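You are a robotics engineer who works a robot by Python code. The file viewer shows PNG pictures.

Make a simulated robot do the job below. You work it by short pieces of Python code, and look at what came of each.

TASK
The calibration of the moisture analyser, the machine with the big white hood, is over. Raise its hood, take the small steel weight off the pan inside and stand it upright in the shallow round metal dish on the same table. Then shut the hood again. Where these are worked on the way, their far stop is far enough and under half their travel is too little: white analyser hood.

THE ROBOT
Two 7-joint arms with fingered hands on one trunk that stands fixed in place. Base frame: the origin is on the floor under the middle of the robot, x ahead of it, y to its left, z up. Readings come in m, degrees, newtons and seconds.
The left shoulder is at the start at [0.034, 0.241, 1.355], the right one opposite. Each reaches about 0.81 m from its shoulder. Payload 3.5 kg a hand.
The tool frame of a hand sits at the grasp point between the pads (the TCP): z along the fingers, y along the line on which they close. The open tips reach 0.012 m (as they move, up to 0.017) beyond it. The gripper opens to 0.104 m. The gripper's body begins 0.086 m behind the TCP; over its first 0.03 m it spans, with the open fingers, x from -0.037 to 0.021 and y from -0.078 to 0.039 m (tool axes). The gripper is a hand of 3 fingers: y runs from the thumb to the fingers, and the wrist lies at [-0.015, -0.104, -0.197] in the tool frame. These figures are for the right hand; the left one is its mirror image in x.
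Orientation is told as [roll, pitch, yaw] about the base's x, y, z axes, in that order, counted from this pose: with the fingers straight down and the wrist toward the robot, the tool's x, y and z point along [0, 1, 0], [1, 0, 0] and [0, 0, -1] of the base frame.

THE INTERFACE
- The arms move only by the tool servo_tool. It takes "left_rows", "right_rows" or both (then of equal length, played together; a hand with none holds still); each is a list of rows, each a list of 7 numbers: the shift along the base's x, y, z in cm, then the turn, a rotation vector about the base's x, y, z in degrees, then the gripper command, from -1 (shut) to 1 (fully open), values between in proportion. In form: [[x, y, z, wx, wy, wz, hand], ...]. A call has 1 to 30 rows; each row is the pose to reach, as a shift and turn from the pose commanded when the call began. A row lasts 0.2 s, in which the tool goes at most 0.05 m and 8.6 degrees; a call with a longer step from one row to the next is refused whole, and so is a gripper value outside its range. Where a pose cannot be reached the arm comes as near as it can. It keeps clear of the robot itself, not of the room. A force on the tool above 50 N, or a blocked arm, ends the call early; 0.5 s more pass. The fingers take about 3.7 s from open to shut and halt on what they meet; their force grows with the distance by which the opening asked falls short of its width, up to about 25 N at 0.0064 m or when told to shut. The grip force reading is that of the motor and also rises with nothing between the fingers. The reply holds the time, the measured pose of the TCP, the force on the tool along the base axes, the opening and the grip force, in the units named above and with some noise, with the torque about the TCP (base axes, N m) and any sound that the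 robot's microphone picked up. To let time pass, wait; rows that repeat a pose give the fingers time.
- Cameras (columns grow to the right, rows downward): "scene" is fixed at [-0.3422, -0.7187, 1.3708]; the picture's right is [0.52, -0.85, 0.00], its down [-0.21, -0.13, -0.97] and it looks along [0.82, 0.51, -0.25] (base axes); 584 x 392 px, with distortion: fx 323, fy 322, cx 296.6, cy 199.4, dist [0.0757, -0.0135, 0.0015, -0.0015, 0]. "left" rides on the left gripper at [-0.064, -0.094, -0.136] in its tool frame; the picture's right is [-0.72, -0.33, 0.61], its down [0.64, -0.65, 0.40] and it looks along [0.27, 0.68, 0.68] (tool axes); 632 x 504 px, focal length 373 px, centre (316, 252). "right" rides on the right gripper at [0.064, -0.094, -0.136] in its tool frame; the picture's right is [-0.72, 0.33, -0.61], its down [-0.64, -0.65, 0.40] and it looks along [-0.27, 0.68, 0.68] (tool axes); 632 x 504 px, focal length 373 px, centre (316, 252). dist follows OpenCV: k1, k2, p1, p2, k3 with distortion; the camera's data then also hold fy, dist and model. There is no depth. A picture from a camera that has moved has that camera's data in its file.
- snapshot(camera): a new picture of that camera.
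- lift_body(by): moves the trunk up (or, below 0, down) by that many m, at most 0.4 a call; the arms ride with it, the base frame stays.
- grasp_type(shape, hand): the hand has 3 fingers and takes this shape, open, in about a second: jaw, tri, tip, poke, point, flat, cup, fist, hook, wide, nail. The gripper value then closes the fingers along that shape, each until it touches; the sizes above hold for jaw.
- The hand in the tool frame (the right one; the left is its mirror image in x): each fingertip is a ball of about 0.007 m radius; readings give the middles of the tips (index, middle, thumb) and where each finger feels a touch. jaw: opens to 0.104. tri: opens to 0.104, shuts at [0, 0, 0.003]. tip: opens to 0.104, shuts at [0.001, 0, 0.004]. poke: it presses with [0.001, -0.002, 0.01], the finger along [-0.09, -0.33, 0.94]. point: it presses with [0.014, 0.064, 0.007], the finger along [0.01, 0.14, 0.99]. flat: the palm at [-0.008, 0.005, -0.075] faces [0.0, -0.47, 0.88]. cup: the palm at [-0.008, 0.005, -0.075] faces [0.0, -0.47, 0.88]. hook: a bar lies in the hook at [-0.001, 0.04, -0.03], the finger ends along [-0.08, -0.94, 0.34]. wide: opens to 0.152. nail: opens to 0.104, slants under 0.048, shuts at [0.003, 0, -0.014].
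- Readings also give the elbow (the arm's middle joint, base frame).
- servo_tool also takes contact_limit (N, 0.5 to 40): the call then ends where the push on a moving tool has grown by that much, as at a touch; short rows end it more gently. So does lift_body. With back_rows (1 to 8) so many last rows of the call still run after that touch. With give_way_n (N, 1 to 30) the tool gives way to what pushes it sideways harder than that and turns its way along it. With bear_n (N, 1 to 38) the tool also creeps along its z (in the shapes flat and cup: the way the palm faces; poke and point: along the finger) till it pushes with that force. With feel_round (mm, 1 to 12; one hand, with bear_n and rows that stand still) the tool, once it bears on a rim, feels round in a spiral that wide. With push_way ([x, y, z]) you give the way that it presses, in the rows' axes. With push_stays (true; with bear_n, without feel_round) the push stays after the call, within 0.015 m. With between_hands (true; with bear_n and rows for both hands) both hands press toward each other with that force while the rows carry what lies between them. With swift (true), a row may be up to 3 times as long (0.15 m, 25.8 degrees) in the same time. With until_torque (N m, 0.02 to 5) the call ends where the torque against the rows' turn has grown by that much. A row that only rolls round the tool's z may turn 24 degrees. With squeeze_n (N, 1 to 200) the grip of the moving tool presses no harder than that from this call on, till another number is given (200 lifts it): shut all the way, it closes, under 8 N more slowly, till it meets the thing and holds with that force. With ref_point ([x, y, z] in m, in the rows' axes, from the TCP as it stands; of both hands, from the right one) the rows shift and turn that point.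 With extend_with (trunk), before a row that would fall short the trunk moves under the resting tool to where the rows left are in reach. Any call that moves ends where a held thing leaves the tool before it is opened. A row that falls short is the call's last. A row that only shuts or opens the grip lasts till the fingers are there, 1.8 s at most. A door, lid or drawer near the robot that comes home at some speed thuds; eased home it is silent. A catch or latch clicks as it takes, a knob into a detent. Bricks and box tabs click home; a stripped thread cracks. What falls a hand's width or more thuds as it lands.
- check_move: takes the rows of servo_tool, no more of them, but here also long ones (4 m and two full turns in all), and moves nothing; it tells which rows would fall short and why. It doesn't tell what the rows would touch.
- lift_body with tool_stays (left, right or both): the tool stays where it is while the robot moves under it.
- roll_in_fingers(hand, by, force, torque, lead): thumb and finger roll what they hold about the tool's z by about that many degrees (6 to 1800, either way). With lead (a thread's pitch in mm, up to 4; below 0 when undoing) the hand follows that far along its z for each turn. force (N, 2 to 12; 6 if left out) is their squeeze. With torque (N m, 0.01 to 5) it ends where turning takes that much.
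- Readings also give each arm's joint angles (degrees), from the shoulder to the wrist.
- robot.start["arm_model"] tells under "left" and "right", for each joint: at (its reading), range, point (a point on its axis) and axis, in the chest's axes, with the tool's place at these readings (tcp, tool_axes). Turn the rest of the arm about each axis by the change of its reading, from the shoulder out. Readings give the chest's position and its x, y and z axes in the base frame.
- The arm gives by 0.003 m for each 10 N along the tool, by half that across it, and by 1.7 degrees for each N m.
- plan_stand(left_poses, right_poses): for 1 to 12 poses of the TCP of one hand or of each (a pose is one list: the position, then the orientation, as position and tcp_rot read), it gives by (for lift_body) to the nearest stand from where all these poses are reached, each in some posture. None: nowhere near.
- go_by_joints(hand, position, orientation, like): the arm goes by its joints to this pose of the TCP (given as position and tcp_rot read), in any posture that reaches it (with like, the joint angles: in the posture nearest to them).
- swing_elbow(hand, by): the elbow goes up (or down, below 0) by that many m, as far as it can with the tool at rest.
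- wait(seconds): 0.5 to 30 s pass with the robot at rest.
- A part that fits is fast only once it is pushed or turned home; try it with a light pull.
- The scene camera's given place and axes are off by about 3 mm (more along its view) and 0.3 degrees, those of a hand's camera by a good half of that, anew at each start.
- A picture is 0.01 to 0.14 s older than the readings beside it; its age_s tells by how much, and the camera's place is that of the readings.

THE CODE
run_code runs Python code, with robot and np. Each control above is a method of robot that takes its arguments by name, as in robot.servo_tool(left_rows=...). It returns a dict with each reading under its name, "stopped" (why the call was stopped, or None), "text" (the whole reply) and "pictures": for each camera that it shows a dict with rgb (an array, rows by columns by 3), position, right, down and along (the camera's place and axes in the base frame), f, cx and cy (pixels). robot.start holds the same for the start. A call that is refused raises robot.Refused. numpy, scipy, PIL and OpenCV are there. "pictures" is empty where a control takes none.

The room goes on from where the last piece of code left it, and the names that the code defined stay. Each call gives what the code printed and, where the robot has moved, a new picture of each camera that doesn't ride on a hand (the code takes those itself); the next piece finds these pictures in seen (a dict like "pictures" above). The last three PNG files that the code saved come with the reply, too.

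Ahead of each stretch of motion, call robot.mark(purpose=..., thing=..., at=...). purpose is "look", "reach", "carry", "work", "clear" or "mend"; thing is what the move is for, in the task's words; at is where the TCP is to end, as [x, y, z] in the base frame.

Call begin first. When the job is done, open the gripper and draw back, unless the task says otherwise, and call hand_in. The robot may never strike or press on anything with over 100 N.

Request:
begin()

```text
The code runs in /workdir/runs/start0.
clock: 0.0
left_position: [0.4067, -0.0506, 1.4822]
left_tcp_rot: [-0.1, 0.1, 0.1]
left_ft_force: [0.5, 0.7, 0.9]
left_ft_torque: [0.0, 0.02, 0.0]
left_opening: 0.1037
left_grip_force: 0.2
left_shape: jaw
left_fingertips: [[-0.0059, 0.0578, 0.0023], [0.0112, 0.0594, 0.0039], [0.0007, -0.0588, 0.002]]
left_joint angles: [125.5, -2.7, -64.2, 72.1, 77.6, -113.3, 71.5]
left_elbow: [0.2782, 0.2029, 1.5318]
right_position: [0.294, -0.3404, 1.4882]
right_tcp_rot: [0.0, -0.1, -0.1]
right_ft_force: [-0.8, 0.9, 0.0]
right_ft_torque: [-0.02, 0.01, 0.01]
right_opening: 0.1033
right_grip_force: 0.0
right_shape: jaw
right_fingertips: [[0.0057, 0.0572, 0.0025], [-0.011, 0.0596, 0.0041], [0.0001, -0.0589, 0.0027]]
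right_joint angles: [18.6, 119.9, 36.5, 109.4, 120.5, -91.9, 34.6]
right_elbow: [0.0117, -0.4933, 1.5176]
trunk travel left (down, up): [-0.45, 0.304]
chest position: [0.0137, 0.0007, 1.3555]
chest axes: [[0.9992, 0.0004, -0.0391], [-0.0004, 1.0, 0.0], [0.0391, 0.0, 0.9992]]
at 0 s; pictures: scene
```

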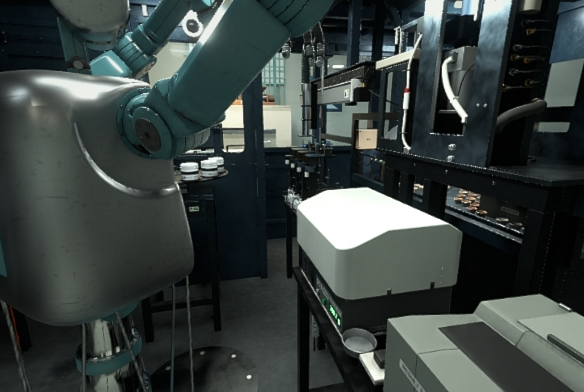

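```python
from PIL import Image
import cv2, json
print(robot.start.keys())
def save(p,name,s=2,g=1.0):
    im=p['rgb']
    if g!=1.0: im=(255*(im/255.)**g).astype(np.uint8)
    Image.fromarray(im).resize((im.shape[1]*s,im.shape[0]*s),Image.LANCZOS).save(name)
P0={}
for c in ['scene','left','right']:
    r=robot.snapshot(camera=c)
    p=r['pictures'][c]; P0[c]=p
    print({k:v for k,v in p.items() if k!='rgb'})
    save(p,c+'0.png',2,0.8)
print(robot.start['arm_model'])
```

```text
dict_keys(['stopped', 'text', 'clock', 'left_position', 'left_tcp_rot', 'left_ft_force', 'left_ft_torque', 'left_opening', 'left_grip_force', 'left_shape', 'left_fingertips', 'left_joint angles', 'left_elbow', 'right_position', 'right_tcp_rot', 'right_ft_force', 'right_ft_torque', 'right_opening', 'right_grip_force', 'right_shape', 'right_fingertips', 'right_joint angles', 'right_elbow', 'trunk travel left (down, up)', 'chest position', 'chest axes', 'pictures', 'arm_model'])
{'position': array([-0.3422, -0.7187,  1.3708]), 'right': array([ 0.5237, -0.8519,  0.    ]), 'down': array([-0.2149, -0.1321, -0.9676]), 'along': array([ 0.8244,  0.5067, -0.2523]), 'f': 323.0, 'cx': 296.6, 'cy': 199.4, 'fy': 322.0, 'dist': array([ 0.0757, -0.0135,  0.0015, -0.0015,  0.    ]), 'model': 'radial', 'age_s': 0.042}
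{'position': array([ 0.3127, -0.1129,  1.6164]), 'right': array([-0.325 , -0.7208, -0.6124]), 'down': array([-0.6537,  0.639 , -0.4052]), 'along': array([ 0.6834,  0.2686, -0.6788]), 'f': 373.1, 'cx': 316.0, 'cy': 252.0, 'age_s': 0.038}
{'position': array([ 0.1978, -0.276 ,  1.6231]), 'right': array([ 0.324 , -0.7197,  0.6141]), 'down': array([-0.6532, -0.6397, -0.4051]), 'along': array([ 0.6844, -0.2698, -0.6774]), 'f': 373.1, 'cx': 316.0, 'cy': 252.0, 'age_s': 0.015}
{'left': {'at': [125.46, -2.71, -64.19, 72.09, 77.61, -113.34, 71.49], 'range': [[-66.0, 170.0], [-23.0, 147.0], [-147.0, 147.0], [2.0, 144.0], [-164.0, 164.0], [-115.0, 115.0], [-172.0, 172.0]], 'point': [[0.02, 0.1735, 0.0], [0.02, 0.2405, 0.0], [0.0936, 0.2362, 0.0524], [0.2571, 0.2004, 0.1842], [0.2799, 0.1296, 0.241], [0.2755, -0.0352, 0.3342], [0.3103, -0.0351, 0.2916]], 'axis': [[0.0, -1.0, 0.0], [-0.5801, 0.0, 0.8145], [-0.8136, 0.0472, -0.5795], [0.5055, -0.4349, -0.7452], [0.0231, 0.8702, -0.4921], [-0.734, -0.3195, -0.5993], [-0.6324, -0.0004, 0.7747]], 'slides': [False, False, False, False, False, False, False], 'tcp': [0.3875, -0.0503, 0.1412], 'tool_axes': [[-0.0019, 1.0, -0.001], [0.9992, 0.0019, 0.0388], [0.0388, -0.0009, -0.9992]]}, 'right': {'at': [18.64, 119.93, 36.52, 109.42, 120.49, -91.9, 34.63], 'range': [[-66.0, 170.0], [-23.0, 147.0], [-147.0, 147.0], [2.0, 144.0], [-164.0, 164.0], [-115.0, 115.0], [-172.0, 172.0]], 'point': [[0.02, -0.1735, 0.0], [0.02, -0.2405, 0.0], [0.0056, -0.3189, 0.0428], [-0.011, -0.4934, 0.164], [0.0453, -0.4634, 0.2326], [0.1618, -0.3558, 0.3359], [0.1966, -0.3558, 0.2933]], 'axis': [[0.0, -1.0, 0.0], [-0.9476, 0.0, -0.3196], [-0.1595, -0.8666, 0.4728], [-0.7865, 0.401, 0.4697], [0.6157, 0.5682, 0.5459], [0.4404, -0.8227, 0.3595], [0.6326, 0.0002, -0.7745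]], 'slides': [False, False, False, False, False, False, False], 'tcp': [0.2739, -0.3407, 0.1429], 'tool_axes': [[-0.0003, 1.0, 0.0], [0.9992, 0.0003, 0.0391], [0.0391, 0.0, -0.9992]]}}
at 0 s; pictures: scene0.png, left0.png, right0.png
```

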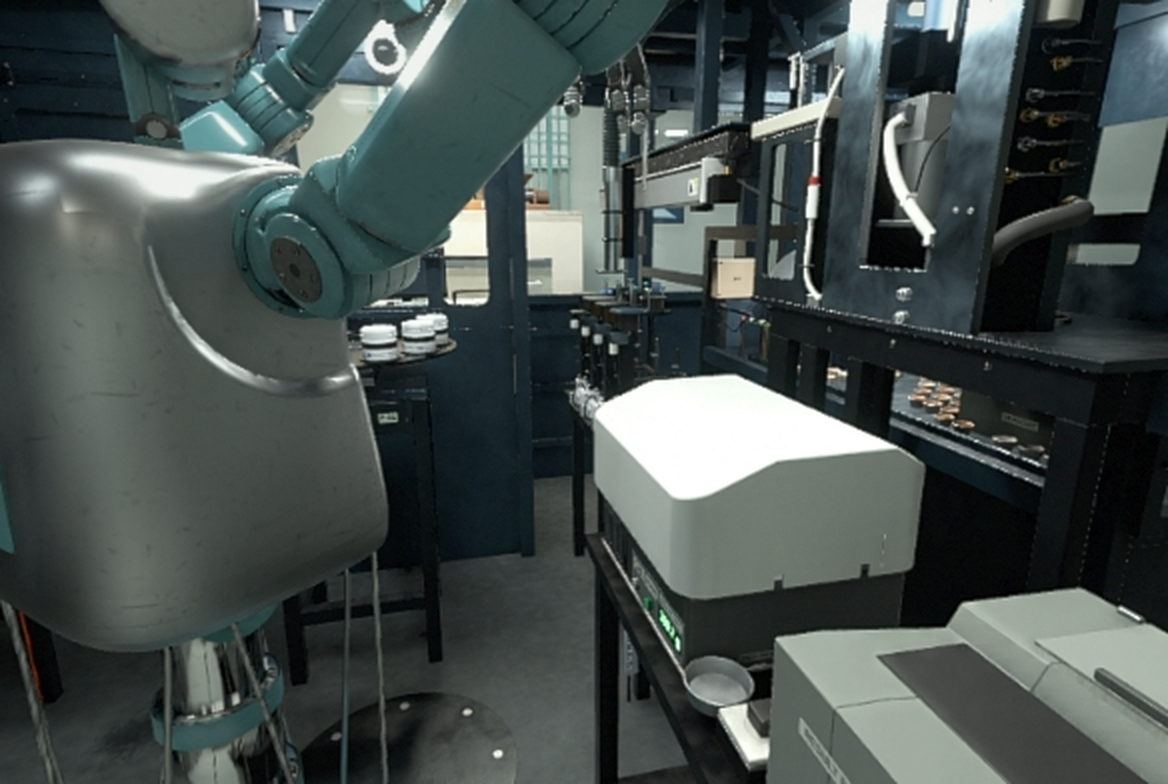

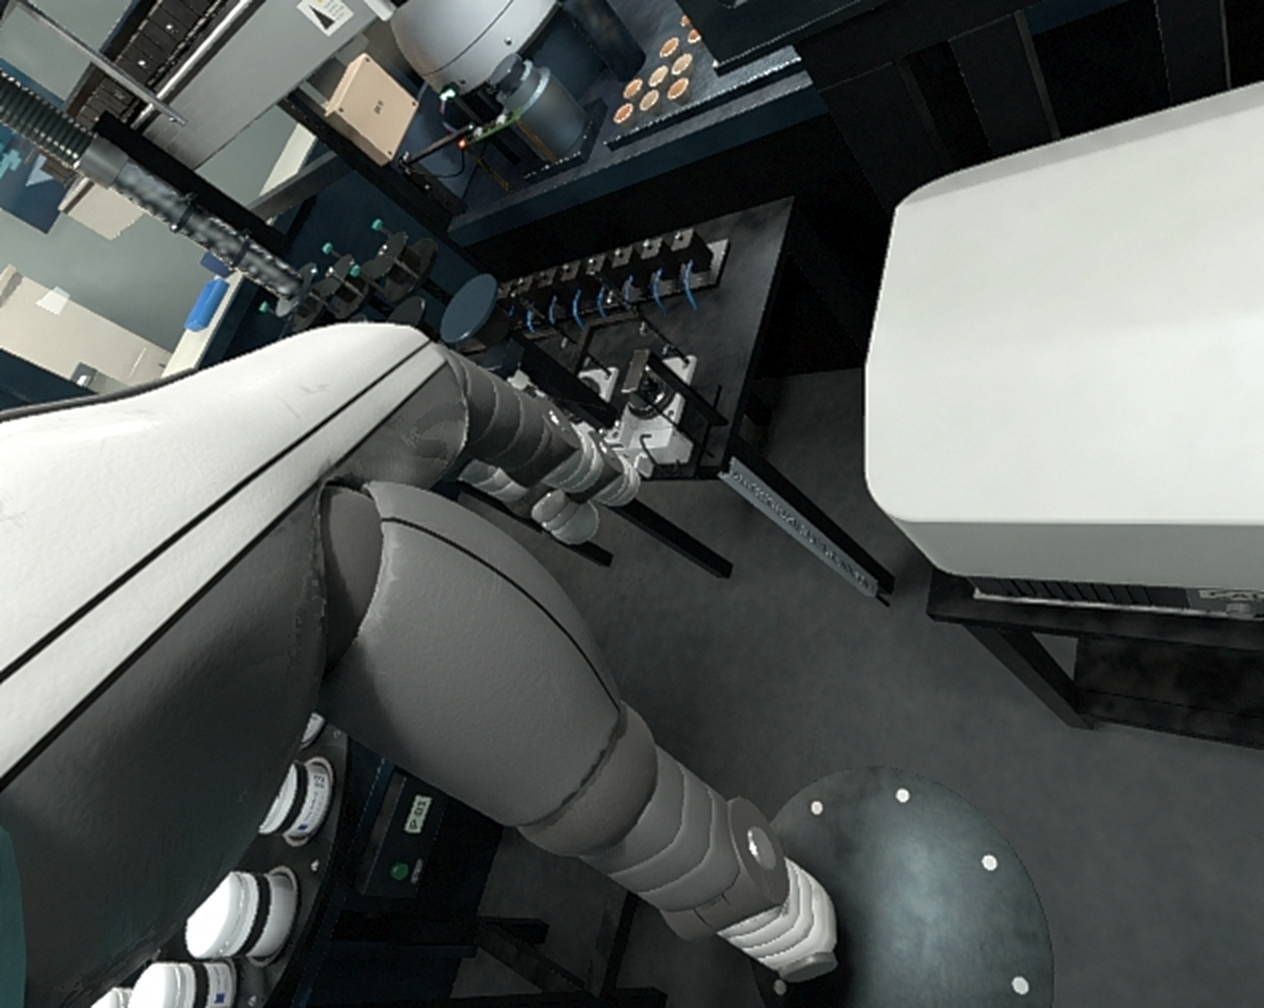

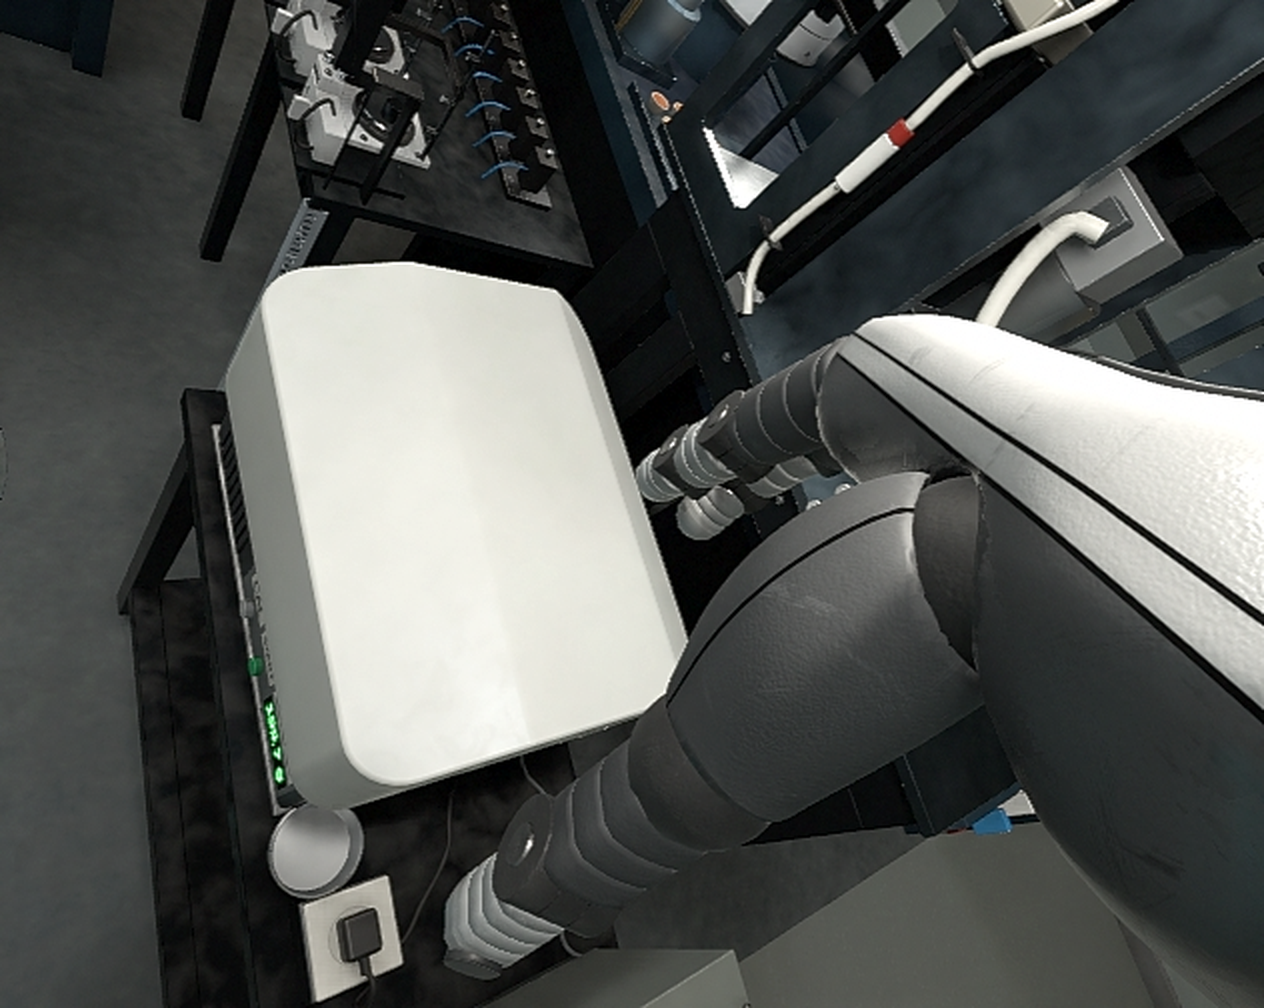

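```python
def ray(p,u,v):
    if 'dist' in p:
        K=np.array([[p['f'],0,p['cx']],[0,p.get('fy',p['f']),p['cy']],[0,0,1]])
        x,y=cv2.undistortPoints(np.array([[[u,v]]],float),K,np.array(p['dist']))[0,0]
    else: x=(u-p['cx'])/p['f']; y=(v-p['cy'])/p['f']
    d=x*p['right']+y*p['down']+p['along']
    return np.array(p['position']),d/np.linalg.norm(d)
def proj(p,X):
    X=np.atleast_2d(X)-p['position']
    c=np.stack([X@p['right'],X@p['down'],X@p['along']],1)
    K=np.array([[p['f'],0,p['cx']],[0,p.get('fy',p['f']),p['cy']],[0,0,1]])
    return cv2.projectPoints(c,np.zeros(3),np.zeros(3),K,np.array(p.get('dist',np.zeros(5))))[0][:,0]
def tri(*obs):
    A=np.zeros((3,3));b=np.zeros(3);R=[ray(*o) for o in obs]
    for o,d in R:
        M=np.eye(3)-np.outer(d,d);A+=M;b+=M@o
    X=np.linalg.solve(A,b)
    return X.round(4),[round(float(np.linalg.norm(np.cross(X-o,d))),4) for o,d in R]
def onplane(p,u,v,ax,val):
    o,d=ray(p,u,v); return (o+d*(val-o[ax])/d[ax]).round(4)
def crop(p,box,name,s=6,g=0.7,grid=10):
    x0,y0,x1,y1=box
    im=(255*(p['rgb'][y0:y1,x0:x1]/255.)**g).astype(np.uint8)
    im=cv2.resize(im,None,fx=s,fy=s,interpolation=cv2.INTER_CUBIC)
    if grid:
        for x in range((x0//grid+1)*grid,x1,grid):
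            X=int((x-x0+.5)*s);cv2.line(im,(X,0),(X,8),(255,255,0),1)
            if x%(2*grid)==0: cv2.putText(im,str(x),(X-12,20),0,0.4,(255,255,0),1)
        for y in range((y0//grid+1)*grid,y1,grid):
            Y=int((y-y0+.5)*s);cv2.line(im,(0,Y),(8,Y),(255,255,0),1)
            if y%(2*grid)==0: cv2.putText(im,str(y),(10,Y+4),0,0.4,(255,255,0),1)
    Image.fromarray(im).save(name)
def avg(c,n=8):
    ps=[robot.snapshot(camera=c)['pictures'][c] for i in range(n)]
    p=dict(ps[0]);p['rgb']=np.mean([q['rgb'] for q in ps],0)
    for k in ['position','right','down','along']: p[k]=np.mean([q[k] for q in ps],0)
    return p
A0={c:avg(c) for c in ['scene','left','right']}
crop(A0['scene'],(280,170,480,392),'a.png',6,0.55)
crop(A0['left'],(420,200,632,380),'b.png',6,0.55)
crop(A0['right'],(70,150,290,504),'c.png',4,0.55)
```

```text
at 0 s; pictures: a.png, b.png, c.png
```

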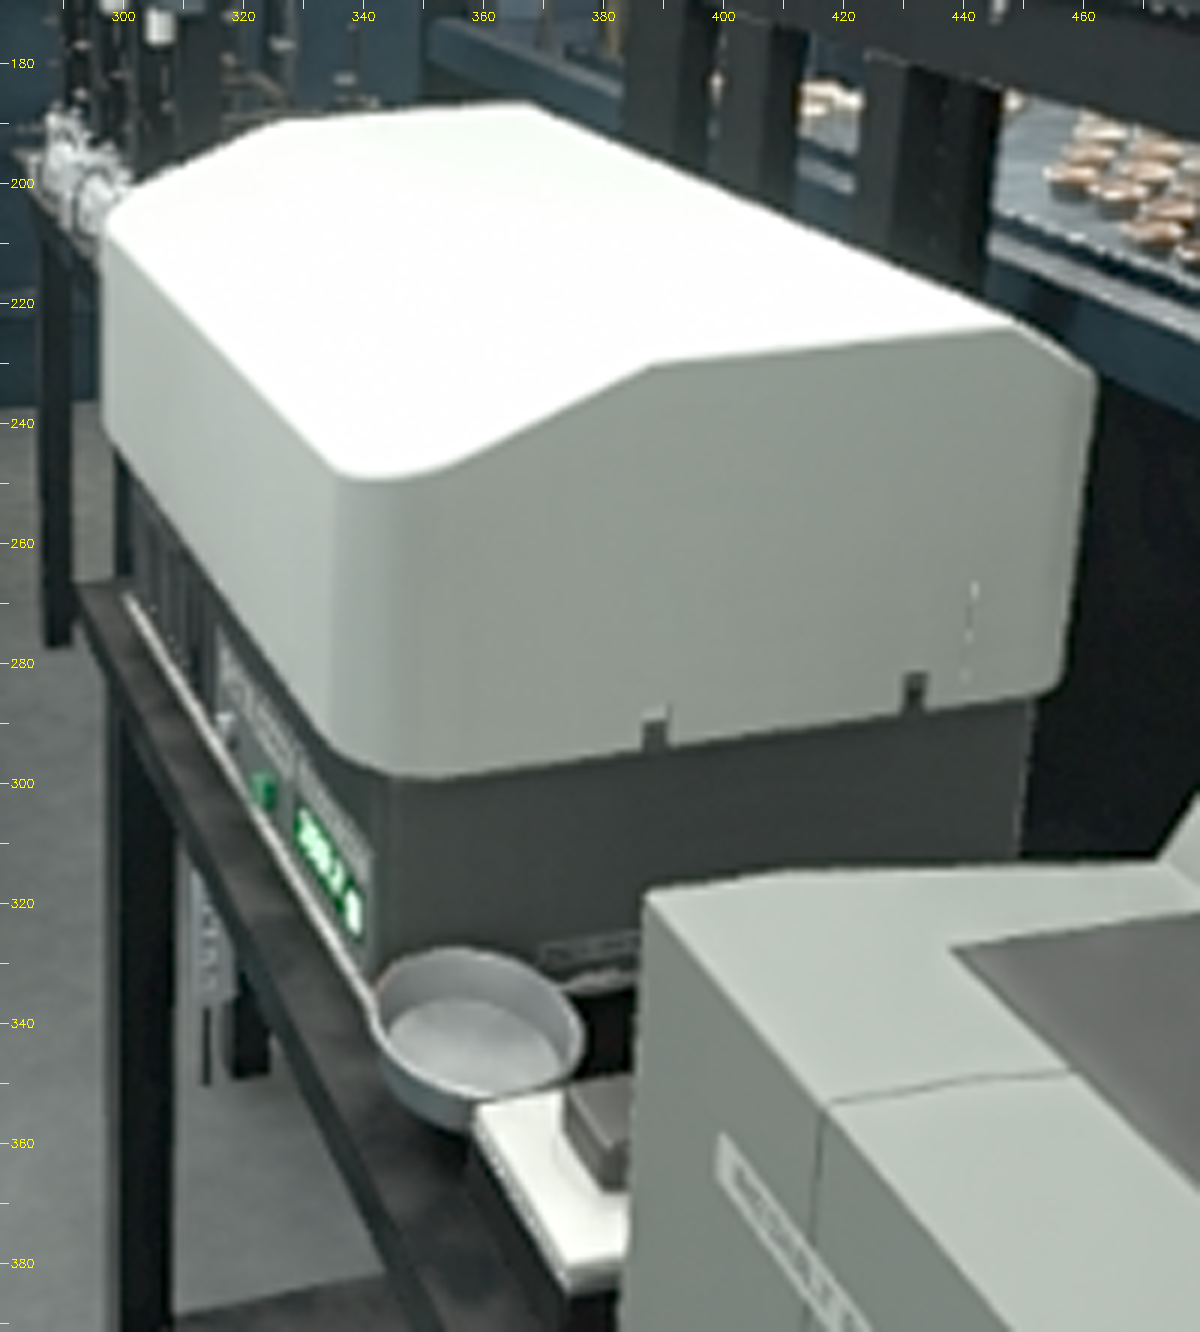

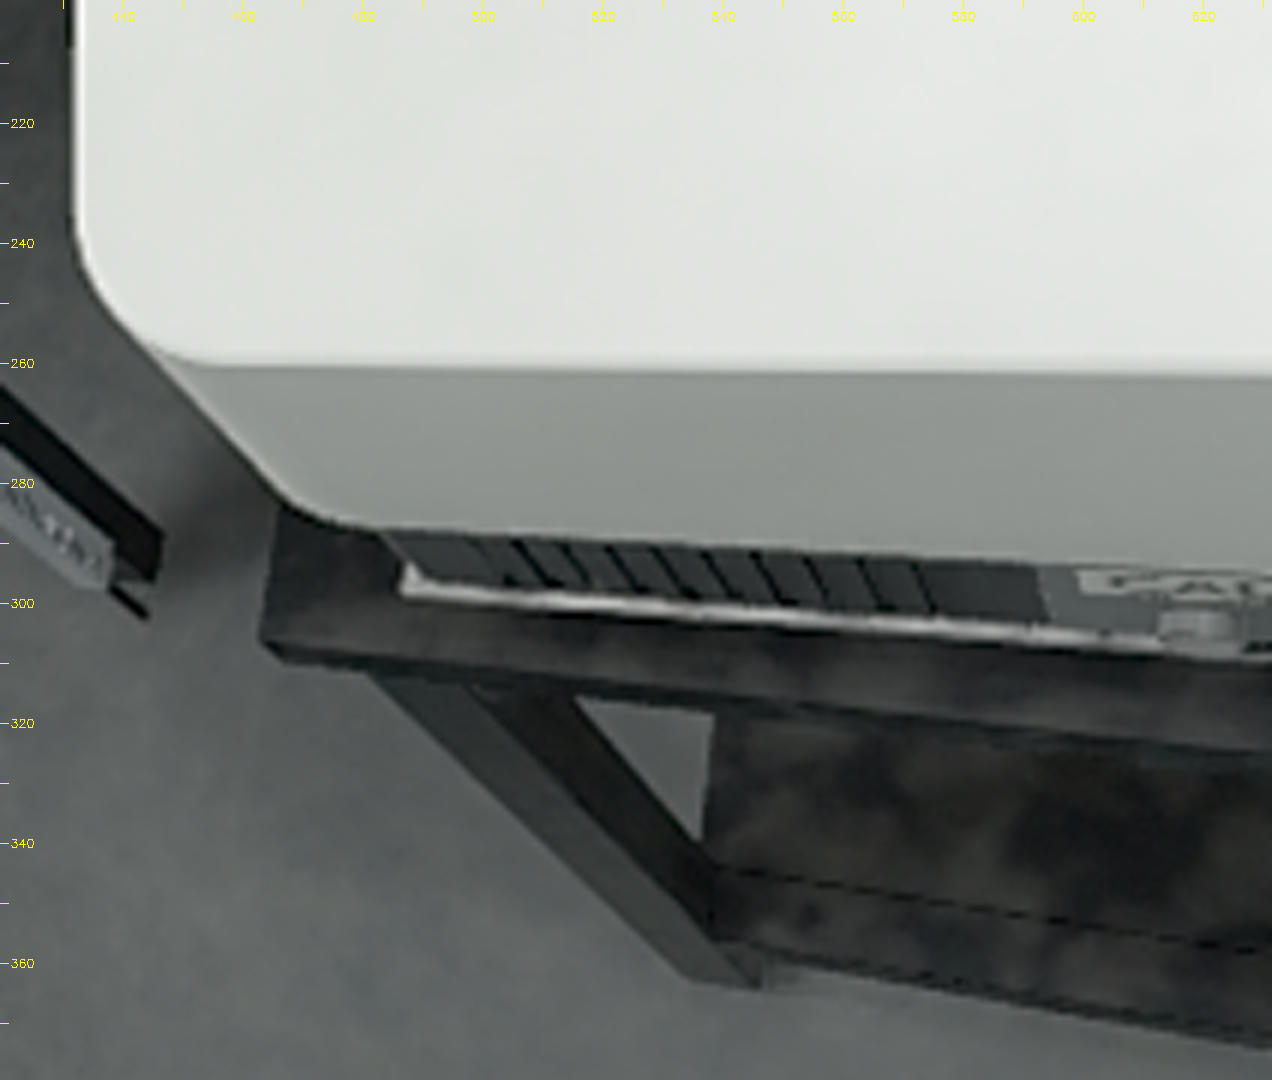

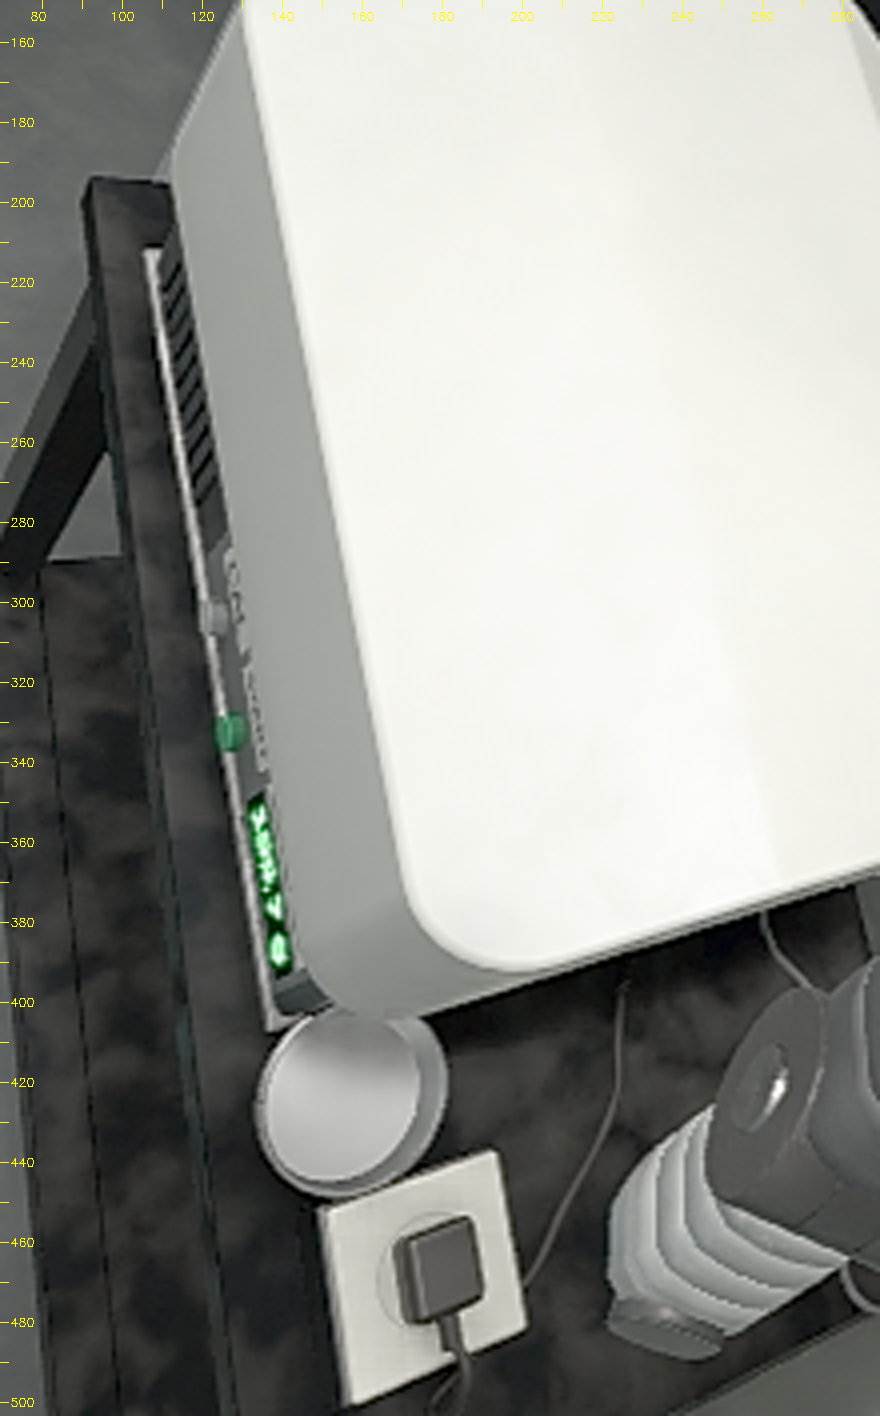

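```python
S,L,R=A0['scene'],A0['left'],A0['right']
print('table corner',tri((S,292,267),(L,462.5,305.5),(R,92.5,194)))
print('plinth FL',tri((S,300,269),(L,486,298),(R,105.5,212)))
print('green',tri((S,323,301.5),(R,126,332.5)))
print('grey',tri((S,317,291),(R,122.5,304),(L,619,305)))
print('dish rim c',tri((S,359.5,340),(R,157.3,424.5)))
print('ridge R',tri((S,388,230.5),(R,264.5,372.5)))
print('ridge L',tri((S,326,189.5),(R,205,131)))
print('back top L',tri((S,367,186.5),(R,279,145),(L,448,104)))
print('socket corner',tri((S,358.5,354),(R,150.5,451.5)))
print('socket corner2',tri((S,374,380),(R,157,501)))
print('mach2 corner', tri((S,387.5,318),(R,300,475)))
crop(R,(120,110,360,400),'a.png',4,1.8)
crop(L,(420,20,632,300),'b.png',4,1.8)
crop(S,(280,0,584,392),'c.png',3,0.5)
```

```text
table corner (array([ 0.7252, -0.0425,  0.744 ]), [0.0025, 0.0015, 0.0019])
plinth FL (array([ 0.6999, -0.0959,  0.7594]), [0.0012, 0.001, 0.0013])
green (array([ 0.4892, -0.3074,  0.7925]), [0.0005, 0.0005])
grey (array([ 0.5309, -0.2638,  0.7953]), [0.0008, 0.0017, 0.0009])
dish rim c (array([ 0.3793, -0.4689,  0.7913]), [0.0015, 0.0015])
ridge R (array([ 0.4581, -0.5049,  1.0806]), [0.0002, 0.0002])
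ridge L (array([ 0.787 , -0.1632,  1.0854]), [0.0012, 0.0012])
back top L (array([ 0.9118, -0.2869,  1.0889]), [0.0013, 0.0045, 0.0033])
socket corner (array([ 0.3346, -0.4851,  0.7883]), [0.0003, 0.0003])
socket corner2 (array([ 0.2737, -0.5442,  0.7912]), [0.0001, 0.0001])
mach2 corner (array([ 0.3285, -0.6116,  0.9916]), [0.0796, 0.0796])
at 0 s; pictures: a.png, b.png, c.png
```

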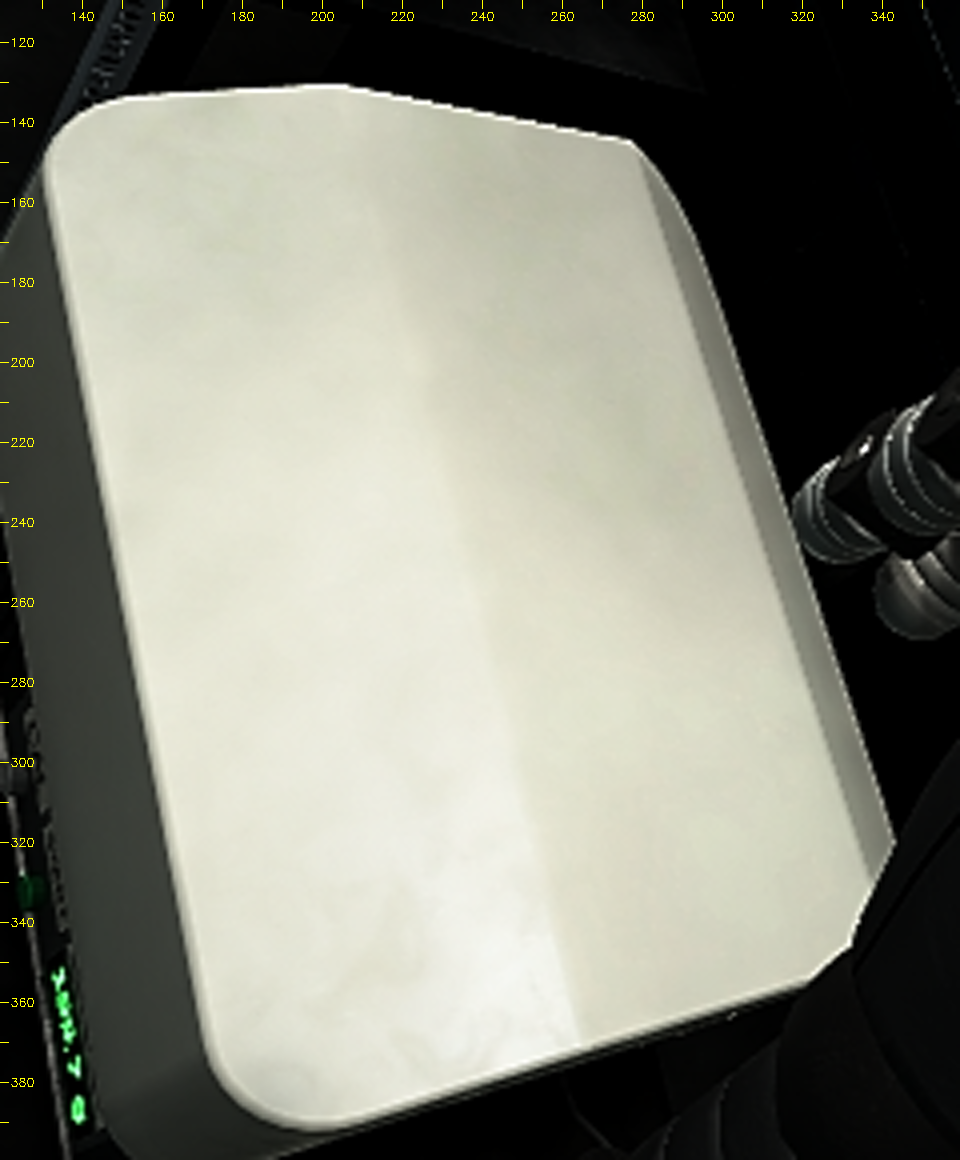

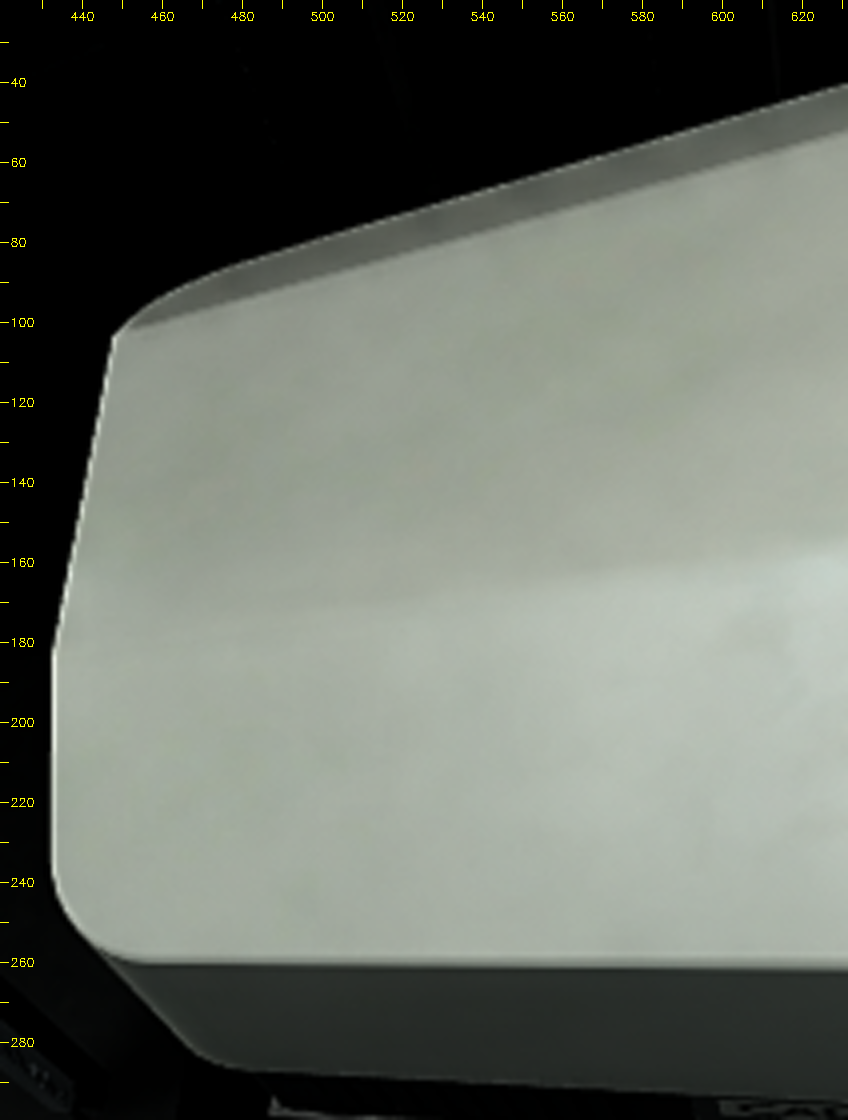

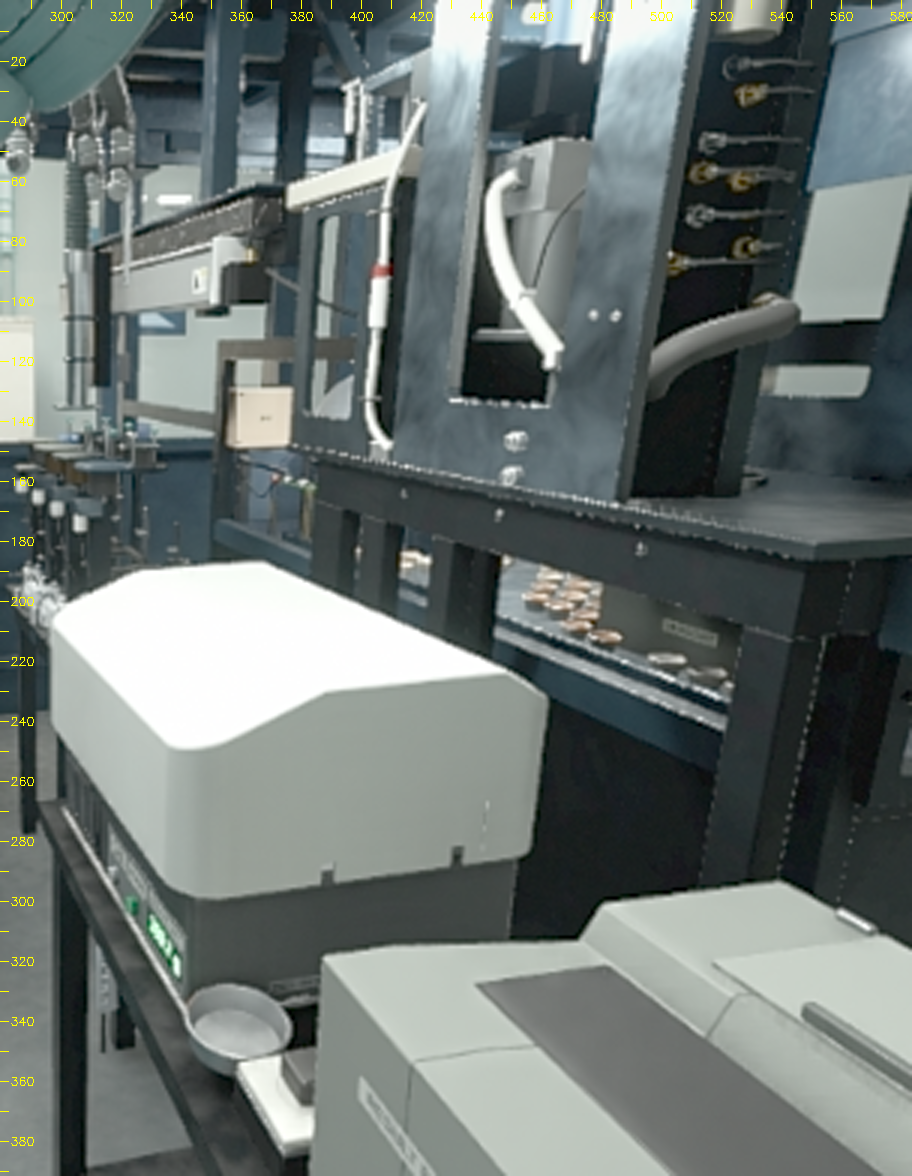

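```python
def plane_n(p,a,b):
    o,d1=ray(p,*a);o,d2=ray(p,*b);n=np.cross(d1,d2);return o,n/np.linalg.norm(n)
def hdir(p,a,b):
    o,n=plane_n(p,a,b);d=np.cross(n,[0,0,1]);return np.degrees(np.arctan(d[1]/d[0]))
print(hdir(L,(460,260),(630,261.7)),hdir(L,(482,287.5),(630,294.5)),hdir(R,(130.5,155),(170.5,372)),hdir(R,(105.5,212),(135.5,407)),hdir(S,(298,209),(335,247)),hdir(R,(210,391),(320,356)),hdir(L,(480,84.5),(630,40)))
ang=np.radians(46.0)
U=np.array([np.cos(ang),np.sin(ang),0]);N=np.array([np.sin(ang),-np.cos(ang),0]);Z=np.array([0,0,1.])
M=np.stack([N,U,Z],1) # machine->base
def m(X): return (np.array(X)@M).round(4)
def b(X): return np.array(X)@M.T
def lineU(*obs):
    A=[];B=[]
    for p,u,v in obs:
        o,d=ray(p,u,v);o=o@M;d=d@M
        n=np.array([d[2],-d[0]]);n/=np.linalg.norm(n);A.append(n);B.append(n@o[[0,2]])
    x,res,_,_=np.linalg.lstsq(np.array(A),np.array(B),rcond=None);return x.round(4),(np.array(A)@x-B).round(4)
def mplane(p,u,v,ax,val):
    o,d=ray(p,u,v);o=o@M;d=d@M;return (o+d*(val-o[ax])/d[ax]).round(4)
print('cams',m(S['position']),m(L['position']),m(R['position']))
print('front top',lineU((S,316.5,228),(L,550,261),(R,150.5,263.5)))
print('front bot',lineU((S,315,269),(L,560,291.3),(R,128,290)))
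print('plinth',lineU((S,320,304),(L,560,304),(R,120.5,310)))
for k,X in dict(ridgeR=[0.4581,-0.5049,1.0806],ridgeL=[0.787,-0.1632,1.0854],bl=[0.9118,-0.2869,1.0889],pl=[0.6999,-0.0959,0.7594],green=[0.4892,-0.3074,0.7925],grey=[0.5309,-0.2638,0.7953],dish=[0.3793,-0.4689,0.7913],tc=[0.7252,-0.0425,0.744],shR=[.034,-.241,1.355],shL=[.034,.241,1.355]).items(): print(k,m(X))
uR=m([0.4581,-0.5049,1.0806])[1]
for k,(u,v) in dict(a=(355,299),b=(388,294),c=(432,288),d=(452,284.5),e=(447,224),f=(462,232),g=(355,246.5),h=(441,266),i=(456,282)).items(): print(k,mplane(S,u,v,1,uR))
print('plinthR',mplane(R,135.5,407,2,0.76))
```

```text
45.91940176287135 46.52528913966775 46.12134232733385 46.105091989588416 46.638752905172 -43.15725881682955 46.18440185012833
cams [ 0.2531 -0.7547  1.3708] [0.3034 0.136  1.6164] [ 0.334  -0.0611  1.6231]
front top (array([0.5514, 1.0287]), array([ 0.0002, -0.0012,  0.0011]))
front bot (array([0.5576, 0.8743]), array([ 0.0001, -0.0007,  0.0006]))
plinth (array([0.5731, 0.7496]), array([ 0.0001, -0.0009,  0.0008]))
ridgeR [ 0.6803 -0.045   1.0806]
ridgeL [0.6795 0.4293 1.0854]
bl [0.8552 0.427  1.0889]
pl [0.5701 0.4172 0.7594]
green [0.5654 0.1187 0.7925]
grey [0.5651 0.179  0.7953]
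dish [ 0.5986 -0.0738  0.7913]
tc [0.5512 0.4732 0.744 ]
shR [ 0.1919 -0.1497  1.355 ]
shL [-0.143  0.197  1.355]
a [ 0.5963 -0.045   0.8947]
b [ 0.6931 -0.045   0.896 ]
c [ 0.829  -0.045   0.8964]
d [ 0.8929 -0.045   0.8993]
e [ 0.854  -0.045   1.0842]
f [ 0.9041 -0.045   1.0571]
g [ 0.5897 -0.045   1.0451]
h [ 0.8503 -0.045   0.9613]
i [ 0.9052 -0.045   0.9056]
plinthR [ 0.5716 -0.0285  0.76  ]
at 0 s; pictures: none, as the robot has not moved
```

```python
from scipy.spatial.transform import Rotation as Rot, Slerp
from scipy.interpolate import CubicSpline, PchipInterpolator
R0=np.array([[0,1,0],[1,0,0],[0,0,-1.]]).T
def Rof(rpy): return Rot.from_euler('xyz',rpy,degrees=True).as_matrix()@R0
def rpy(Rm): return Rot.from_matrix(Rm@R0.T).as_euler('xyz',degrees=True)
def rotv(v,deg): return Rot.from_rotvec(np.array(v)*np.radians(deg)).as_matrix()
cur={'p':np.array(robot.start['right_position']),'R':Rof(robot.start['right_tcp_rot']),'g':1.0}
def side(pitch,yaw=0): # z along +N pitched down, y along +U
    return rotv(Z,yaw)@rotv(U,pitch)@np.stack([-Z,U,N],1)
print(side(0)[:,2],side(45)[:,2],np.linalg.det(side(0)),rpy(side(0)),rpy(side(45)))
def torows(poses):
    return [[*((p-cur['p'])*100),*np.degrees(Rot.from_matrix(Rm@cur['R'].T).as_rotvec()),float(g)] for p,Rm,g in poses]
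def path(way,n,ease=True):
    ps=[cur['p']]+[w[0] for w in way];Rs=[cur['R']]+[w[1] for w in way];gs=[way[0][2]]+[w[2] for w in way]
    d=[0]
    for i in range(1,len(ps)):
        d.append(d[-1]+max(np.linalg.norm(ps[i]-ps[i-1])/0.05,np.degrees(Rot.from_matrix(Rs[i]@Rs[i-1].T).magnitude())/8.6,1e-3))
    d=np.array(d)/d[-1]
    v=np.ones(n)
    if ease and n>=6: v[:2]=[.4,.8];v[-3:]=[.8,.55,.3]
    t=np.clip(np.cumsum(v)/v.sum(),0,1)
    P=PchipInterpolator(d,np.array(ps)@M)(t)@M.T;RR=Slerp(d,Rot.from_matrix(Rs))(t).as_matrix()
    G=[gs[min(np.searchsorted(d,x),len(gs)-1)] for x in t]
    return list(zip(P,RR,G))
def show(r):
    p=np.array(r['right_position']);Rm=Rof(r['right_tcp_rot'])
    print('stopped',r['stopped'],'| t',r['clock'],'| pos(m)',m(p),'rpy',r['right_tcp_rot'],'| F(m)',m(r['right_ft_force']).round(1),'T',m(r['right_ft_torque']).round(2),'| open',r['right_opening'],r['right_grip_force'])
    print(' tips',r['right_fingertips'],'q',r['right_joint angles'],'elbow(m)',m(r['right_elbow']))
    for l in r['text'].split('\n'):
        if not l.startswith(('left_','clock','chest','trunk')) and not l.startswith(tuple('right_'+k for k in ['position','tcp_rot','ft_force:','ft_torque:','opening','grip_force','shape','fingertips','joint','elbow'])): print(' >',l)
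def go(poses,**kw):
    global last
    r=robot.servo_tool(right_rows=[[float(x) for x in row] for row in torows(poses)],**kw);last=r
    if r['stopped'] is None and not any(k in kw for k in ['give_way_n','bear_n']):
        cur['p'],cur['R']=np.array(poses[-1][0]),poses[-1][1]
    else: cur['p'],cur['R']=np.array(r['right_position']),Rof(r['right_tcp_rot'])
    cur['g']=poses[-1][2];show(r);return r
def chk(poses): print(robot.check_move(right_rows=[[float(x) for x in row] for row in torows(poses)])['text'])
def arc(th,r,h,u,H=(0.89,0.90)):
    t=np.radians(th);return b([H[0]-r*np.cos(t)+h*np.sin(t),u,H[1]+r*np.sin(t)+h*np.cos(t)])
Rmid=Slerp([0,1],Rot.from_matrix([cur['R'],side(0)]))(0.55).as_matrix()
way=[(b([0.455,0.03,1.13]),Rmid,-0.6),(b([0.505,0.08,0.865]),side(0),-0.6)]
chk(path(way,20))
chk(way+[(arc(th,0.32,-0.025,0.08),side(max(0,th-25)*0.9),-0.6) for th in range(0,100,10)])
# second machine and the frame behind
print(m(tri((S,387.5,318),(R,289,477.5))[0]),tri((S,387.5,318),(R,289,477.5))[1])
x=tri((S,406.5,90),(R,450,66));print('red',m(x[0]),x[1])
crop(R,(200,380,632,504),'a.png',3,0.6)
```

```text
[ 0.7193398  -0.69465837  0.        ] [ 0.50865005 -0.49119764 -0.70710678] 0.9999999999999999 [-90.   0.  46.] [-4.50000000e+01  1.27222187e-14  4.60000000e+01]
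right hand would fall short: row 5, 6, 7, 8, 9, 10, 11, 12, 13, 14, 15, 16, 17, 18, 19, 20 (row 5: joint 4 at its end (1 is at the shoulder); short by 0.011 m and 2.0 degrees; another posture of the arm reaches the last pose; with extend_with the robot looks for a place from which the rows are in reach)
right fingertips at the last pose, as now bent (base frame): [[0.461, -0.254, 0.858], [0.462, -0.254, 0.875], [0.379, -0.337, 0.865]]
right hand would fall short: row 1, 2, 3, 4, 5, 6, 7, 8, 12 (row 1: joint 4 at its end (1 is at the shoulder); short by 0.223 m and 33.0 degrees; no clear posture reaches the last pose from here; it does with the tool turned by [-21.0, -22.0, 0.0] degrees about the base axes; with extend_with the robot looks for a place from which the rows are in reach)
right fingertips at the last pose, as now bent (base frame): [[0.715, -0.499, 1.214], [0.726, -0.509, 1.222], [0.637, -0.587, 1.218]]
[ 0.656 -0.21   0.983] [0.0704, 0.0704]
red [0.9448 0.3444 1.4577] [0.0026, 0.0026]
at 0 s; pictures: scene, a.png
```

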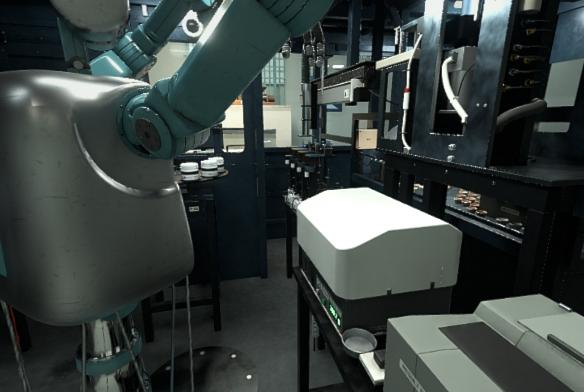

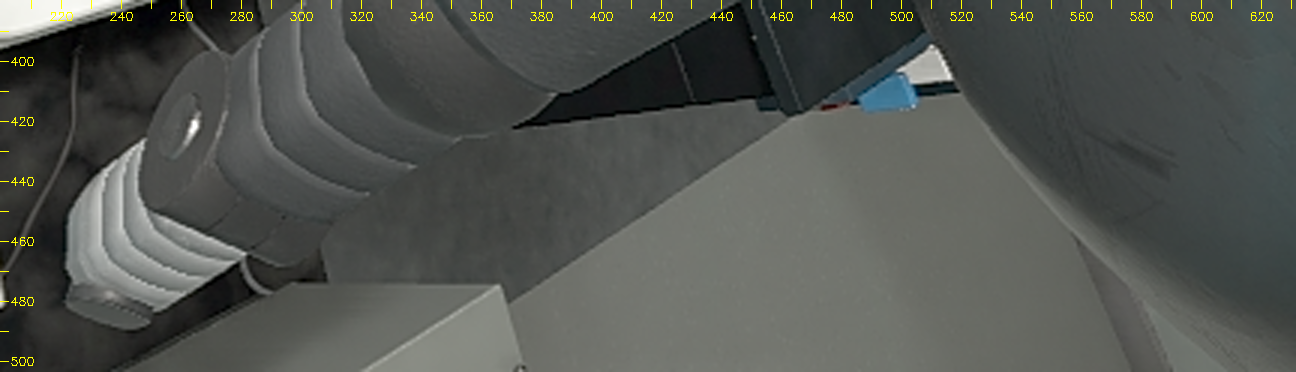

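```python
for k,o in dict(m2=((S,387.5,318),(R,366,475)),tube_end=((S,408,148),(R,374,156)),box=((S,451,59),(R,551,116)),whiteend=((S,404.5,108),(R,421,93)),bolt=((S,413.5,164),(R,363,178.5))).items():
    x=tri(*o);print(k,m(x[0]),x[1])
sl=Slerp([0,1],Rot.from_matrix([cur['R'],side(0)]))
for u in [0.08,0.12]:
  for way in ([(b([0.52,u,1.20]),side(60,-15),-0.6),(b([0.49,u,1.03]),side(30),-0.6),(b([0.505,u,0.865]),side(0),-0.6)],
            [(b([0.50,u,1.12]),side(50,-10),-0.6),(b([0.505,u,0.865]),side(0),-0.6)]):
    ps=path(way,20)
    print([round(float(np.linalg.norm(p+Rm@[-.015,-.104,-.197]-[.034,-.241,1.355])),2) for p,Rm,g in ps])
    chk(ps+[(arc(th,0.32,-0.025,u),side(max(0,th-25)*0.9),-0.6) for th in range(0,90,10)])
```

```text
m2 [ 0.6685 -0.2393  1.0631] [0.1301, 0.1301]
tube_end [0.9451 0.3004 1.2554] [0.0027, 0.0027]
box [0.9868 0.185  1.5376] [0.0047, 0.0047]
whiteend [0.9401 0.3385 1.396 ] [0.0028, 0.0028]
bolt [0.9635 0.2847 1.1984] [0.003, 0.003]
[0.37, 0.36, 0.34, 0.32, 0.31, 0.3, 0.29, 0.28, 0.27, 0.25, 0.24, 0.24, 0.25, 0.28, 0.32, 0.36, 0.41, 0.46, 0.49, 0.5]
right hand would fall short: row 14, 15, 16, 17, 18, 19, 20, 21, 22, 23, 24, 25 (row 14: joint 1, 2 at its end (1 is at the shoulder); short by 0.031 m and 6.0 degrees; another posture of the arm reaches the last pose; with extend_with the robot looks for a place from which the rows are in reach)
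right fingertips at the last pose, as now bent (base frame): [[0.676, -0.462, 1.204], [0.686, -0.47, 1.214], [0.597, -0.549, 1.209]]
[0.37, 0.35, 0.32, 0.29, 0.27, 0.26, 0.24, 0.24, 0.23, 0.24, 0.24, 0.25, 0.27, 0.3, 0.34, 0.38, 0.43, 0.46, 0.49, 0.5]
right hand would fall short: row 13, 14, 15, 16, 17, 18, 19, 20, 21, 22, 23, 24, 25 (row 13: joint 1, 2 at its end (1 is at the shoulder); short by 0.01 m and 2.0 degrees; another posture of the arm reaches the last pose; with extend_with the robot looks for a place from which the rows are in reach)
right fingertips at the last pose, as now bent (base frame): [[0.676, -0.462, 1.204], [0.686, -0.47, 1.214], [0.597, -0.549, 1.209]]
[0.37, 0.36, 0.34, 0.33, 0.32, 0.31, 0.31, 0.3, 0.29, 0.28, 0.27, 0.27, 0.27, 0.3, 0.33, 0.37, 0.42, 0.47, 0.5, 0.52]
right hand would fall short: row 14, 15, 16, 17, 18, 19, 20, 21, 22, 23, 24, 25 (row 14: joint 1, 2 at its end (1 is at the shoulder); short by 0.037 m and 7.0 degrees; another posture of the arm reaches the last pose; with extend_with the robot looks for a place from which the rows are in reach)
right fingertips at the last pose, as now bent (base frame): [[0.704, -0.433, 1.204], [0.714, -0.442, 1.214], [0.625, -0.52, 1.209]]
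[0.37, 0.35, 0.32, 0.3, 0.28, 0.27, 0.26, 0.26, 0.26, 0.26, 0.27, 0.27, 0.29, 0.32, 0.35, 0.39, 0.44, 0.48, 0.5, 0.52]
right hand would fall short: row 13, 14, 15, 16, 17, 18, 19, 20, 21, 22, 23, 24, 25 (row 13: joint 1, 2 at its end (1 is at the shoulder); short by 0.016 m and 3.0 degrees; another posture of the arm reaches the last pose; with extend_with the robot looks for a place from which the rows are in reach)
right fingertips at the last pose, as now bent (base frame): [[0.704, -0.433, 1.204], [0.714, -0.442, 1.214], [0.625, -0.52, 1.209]]
at 0 s; pictures: scene
```

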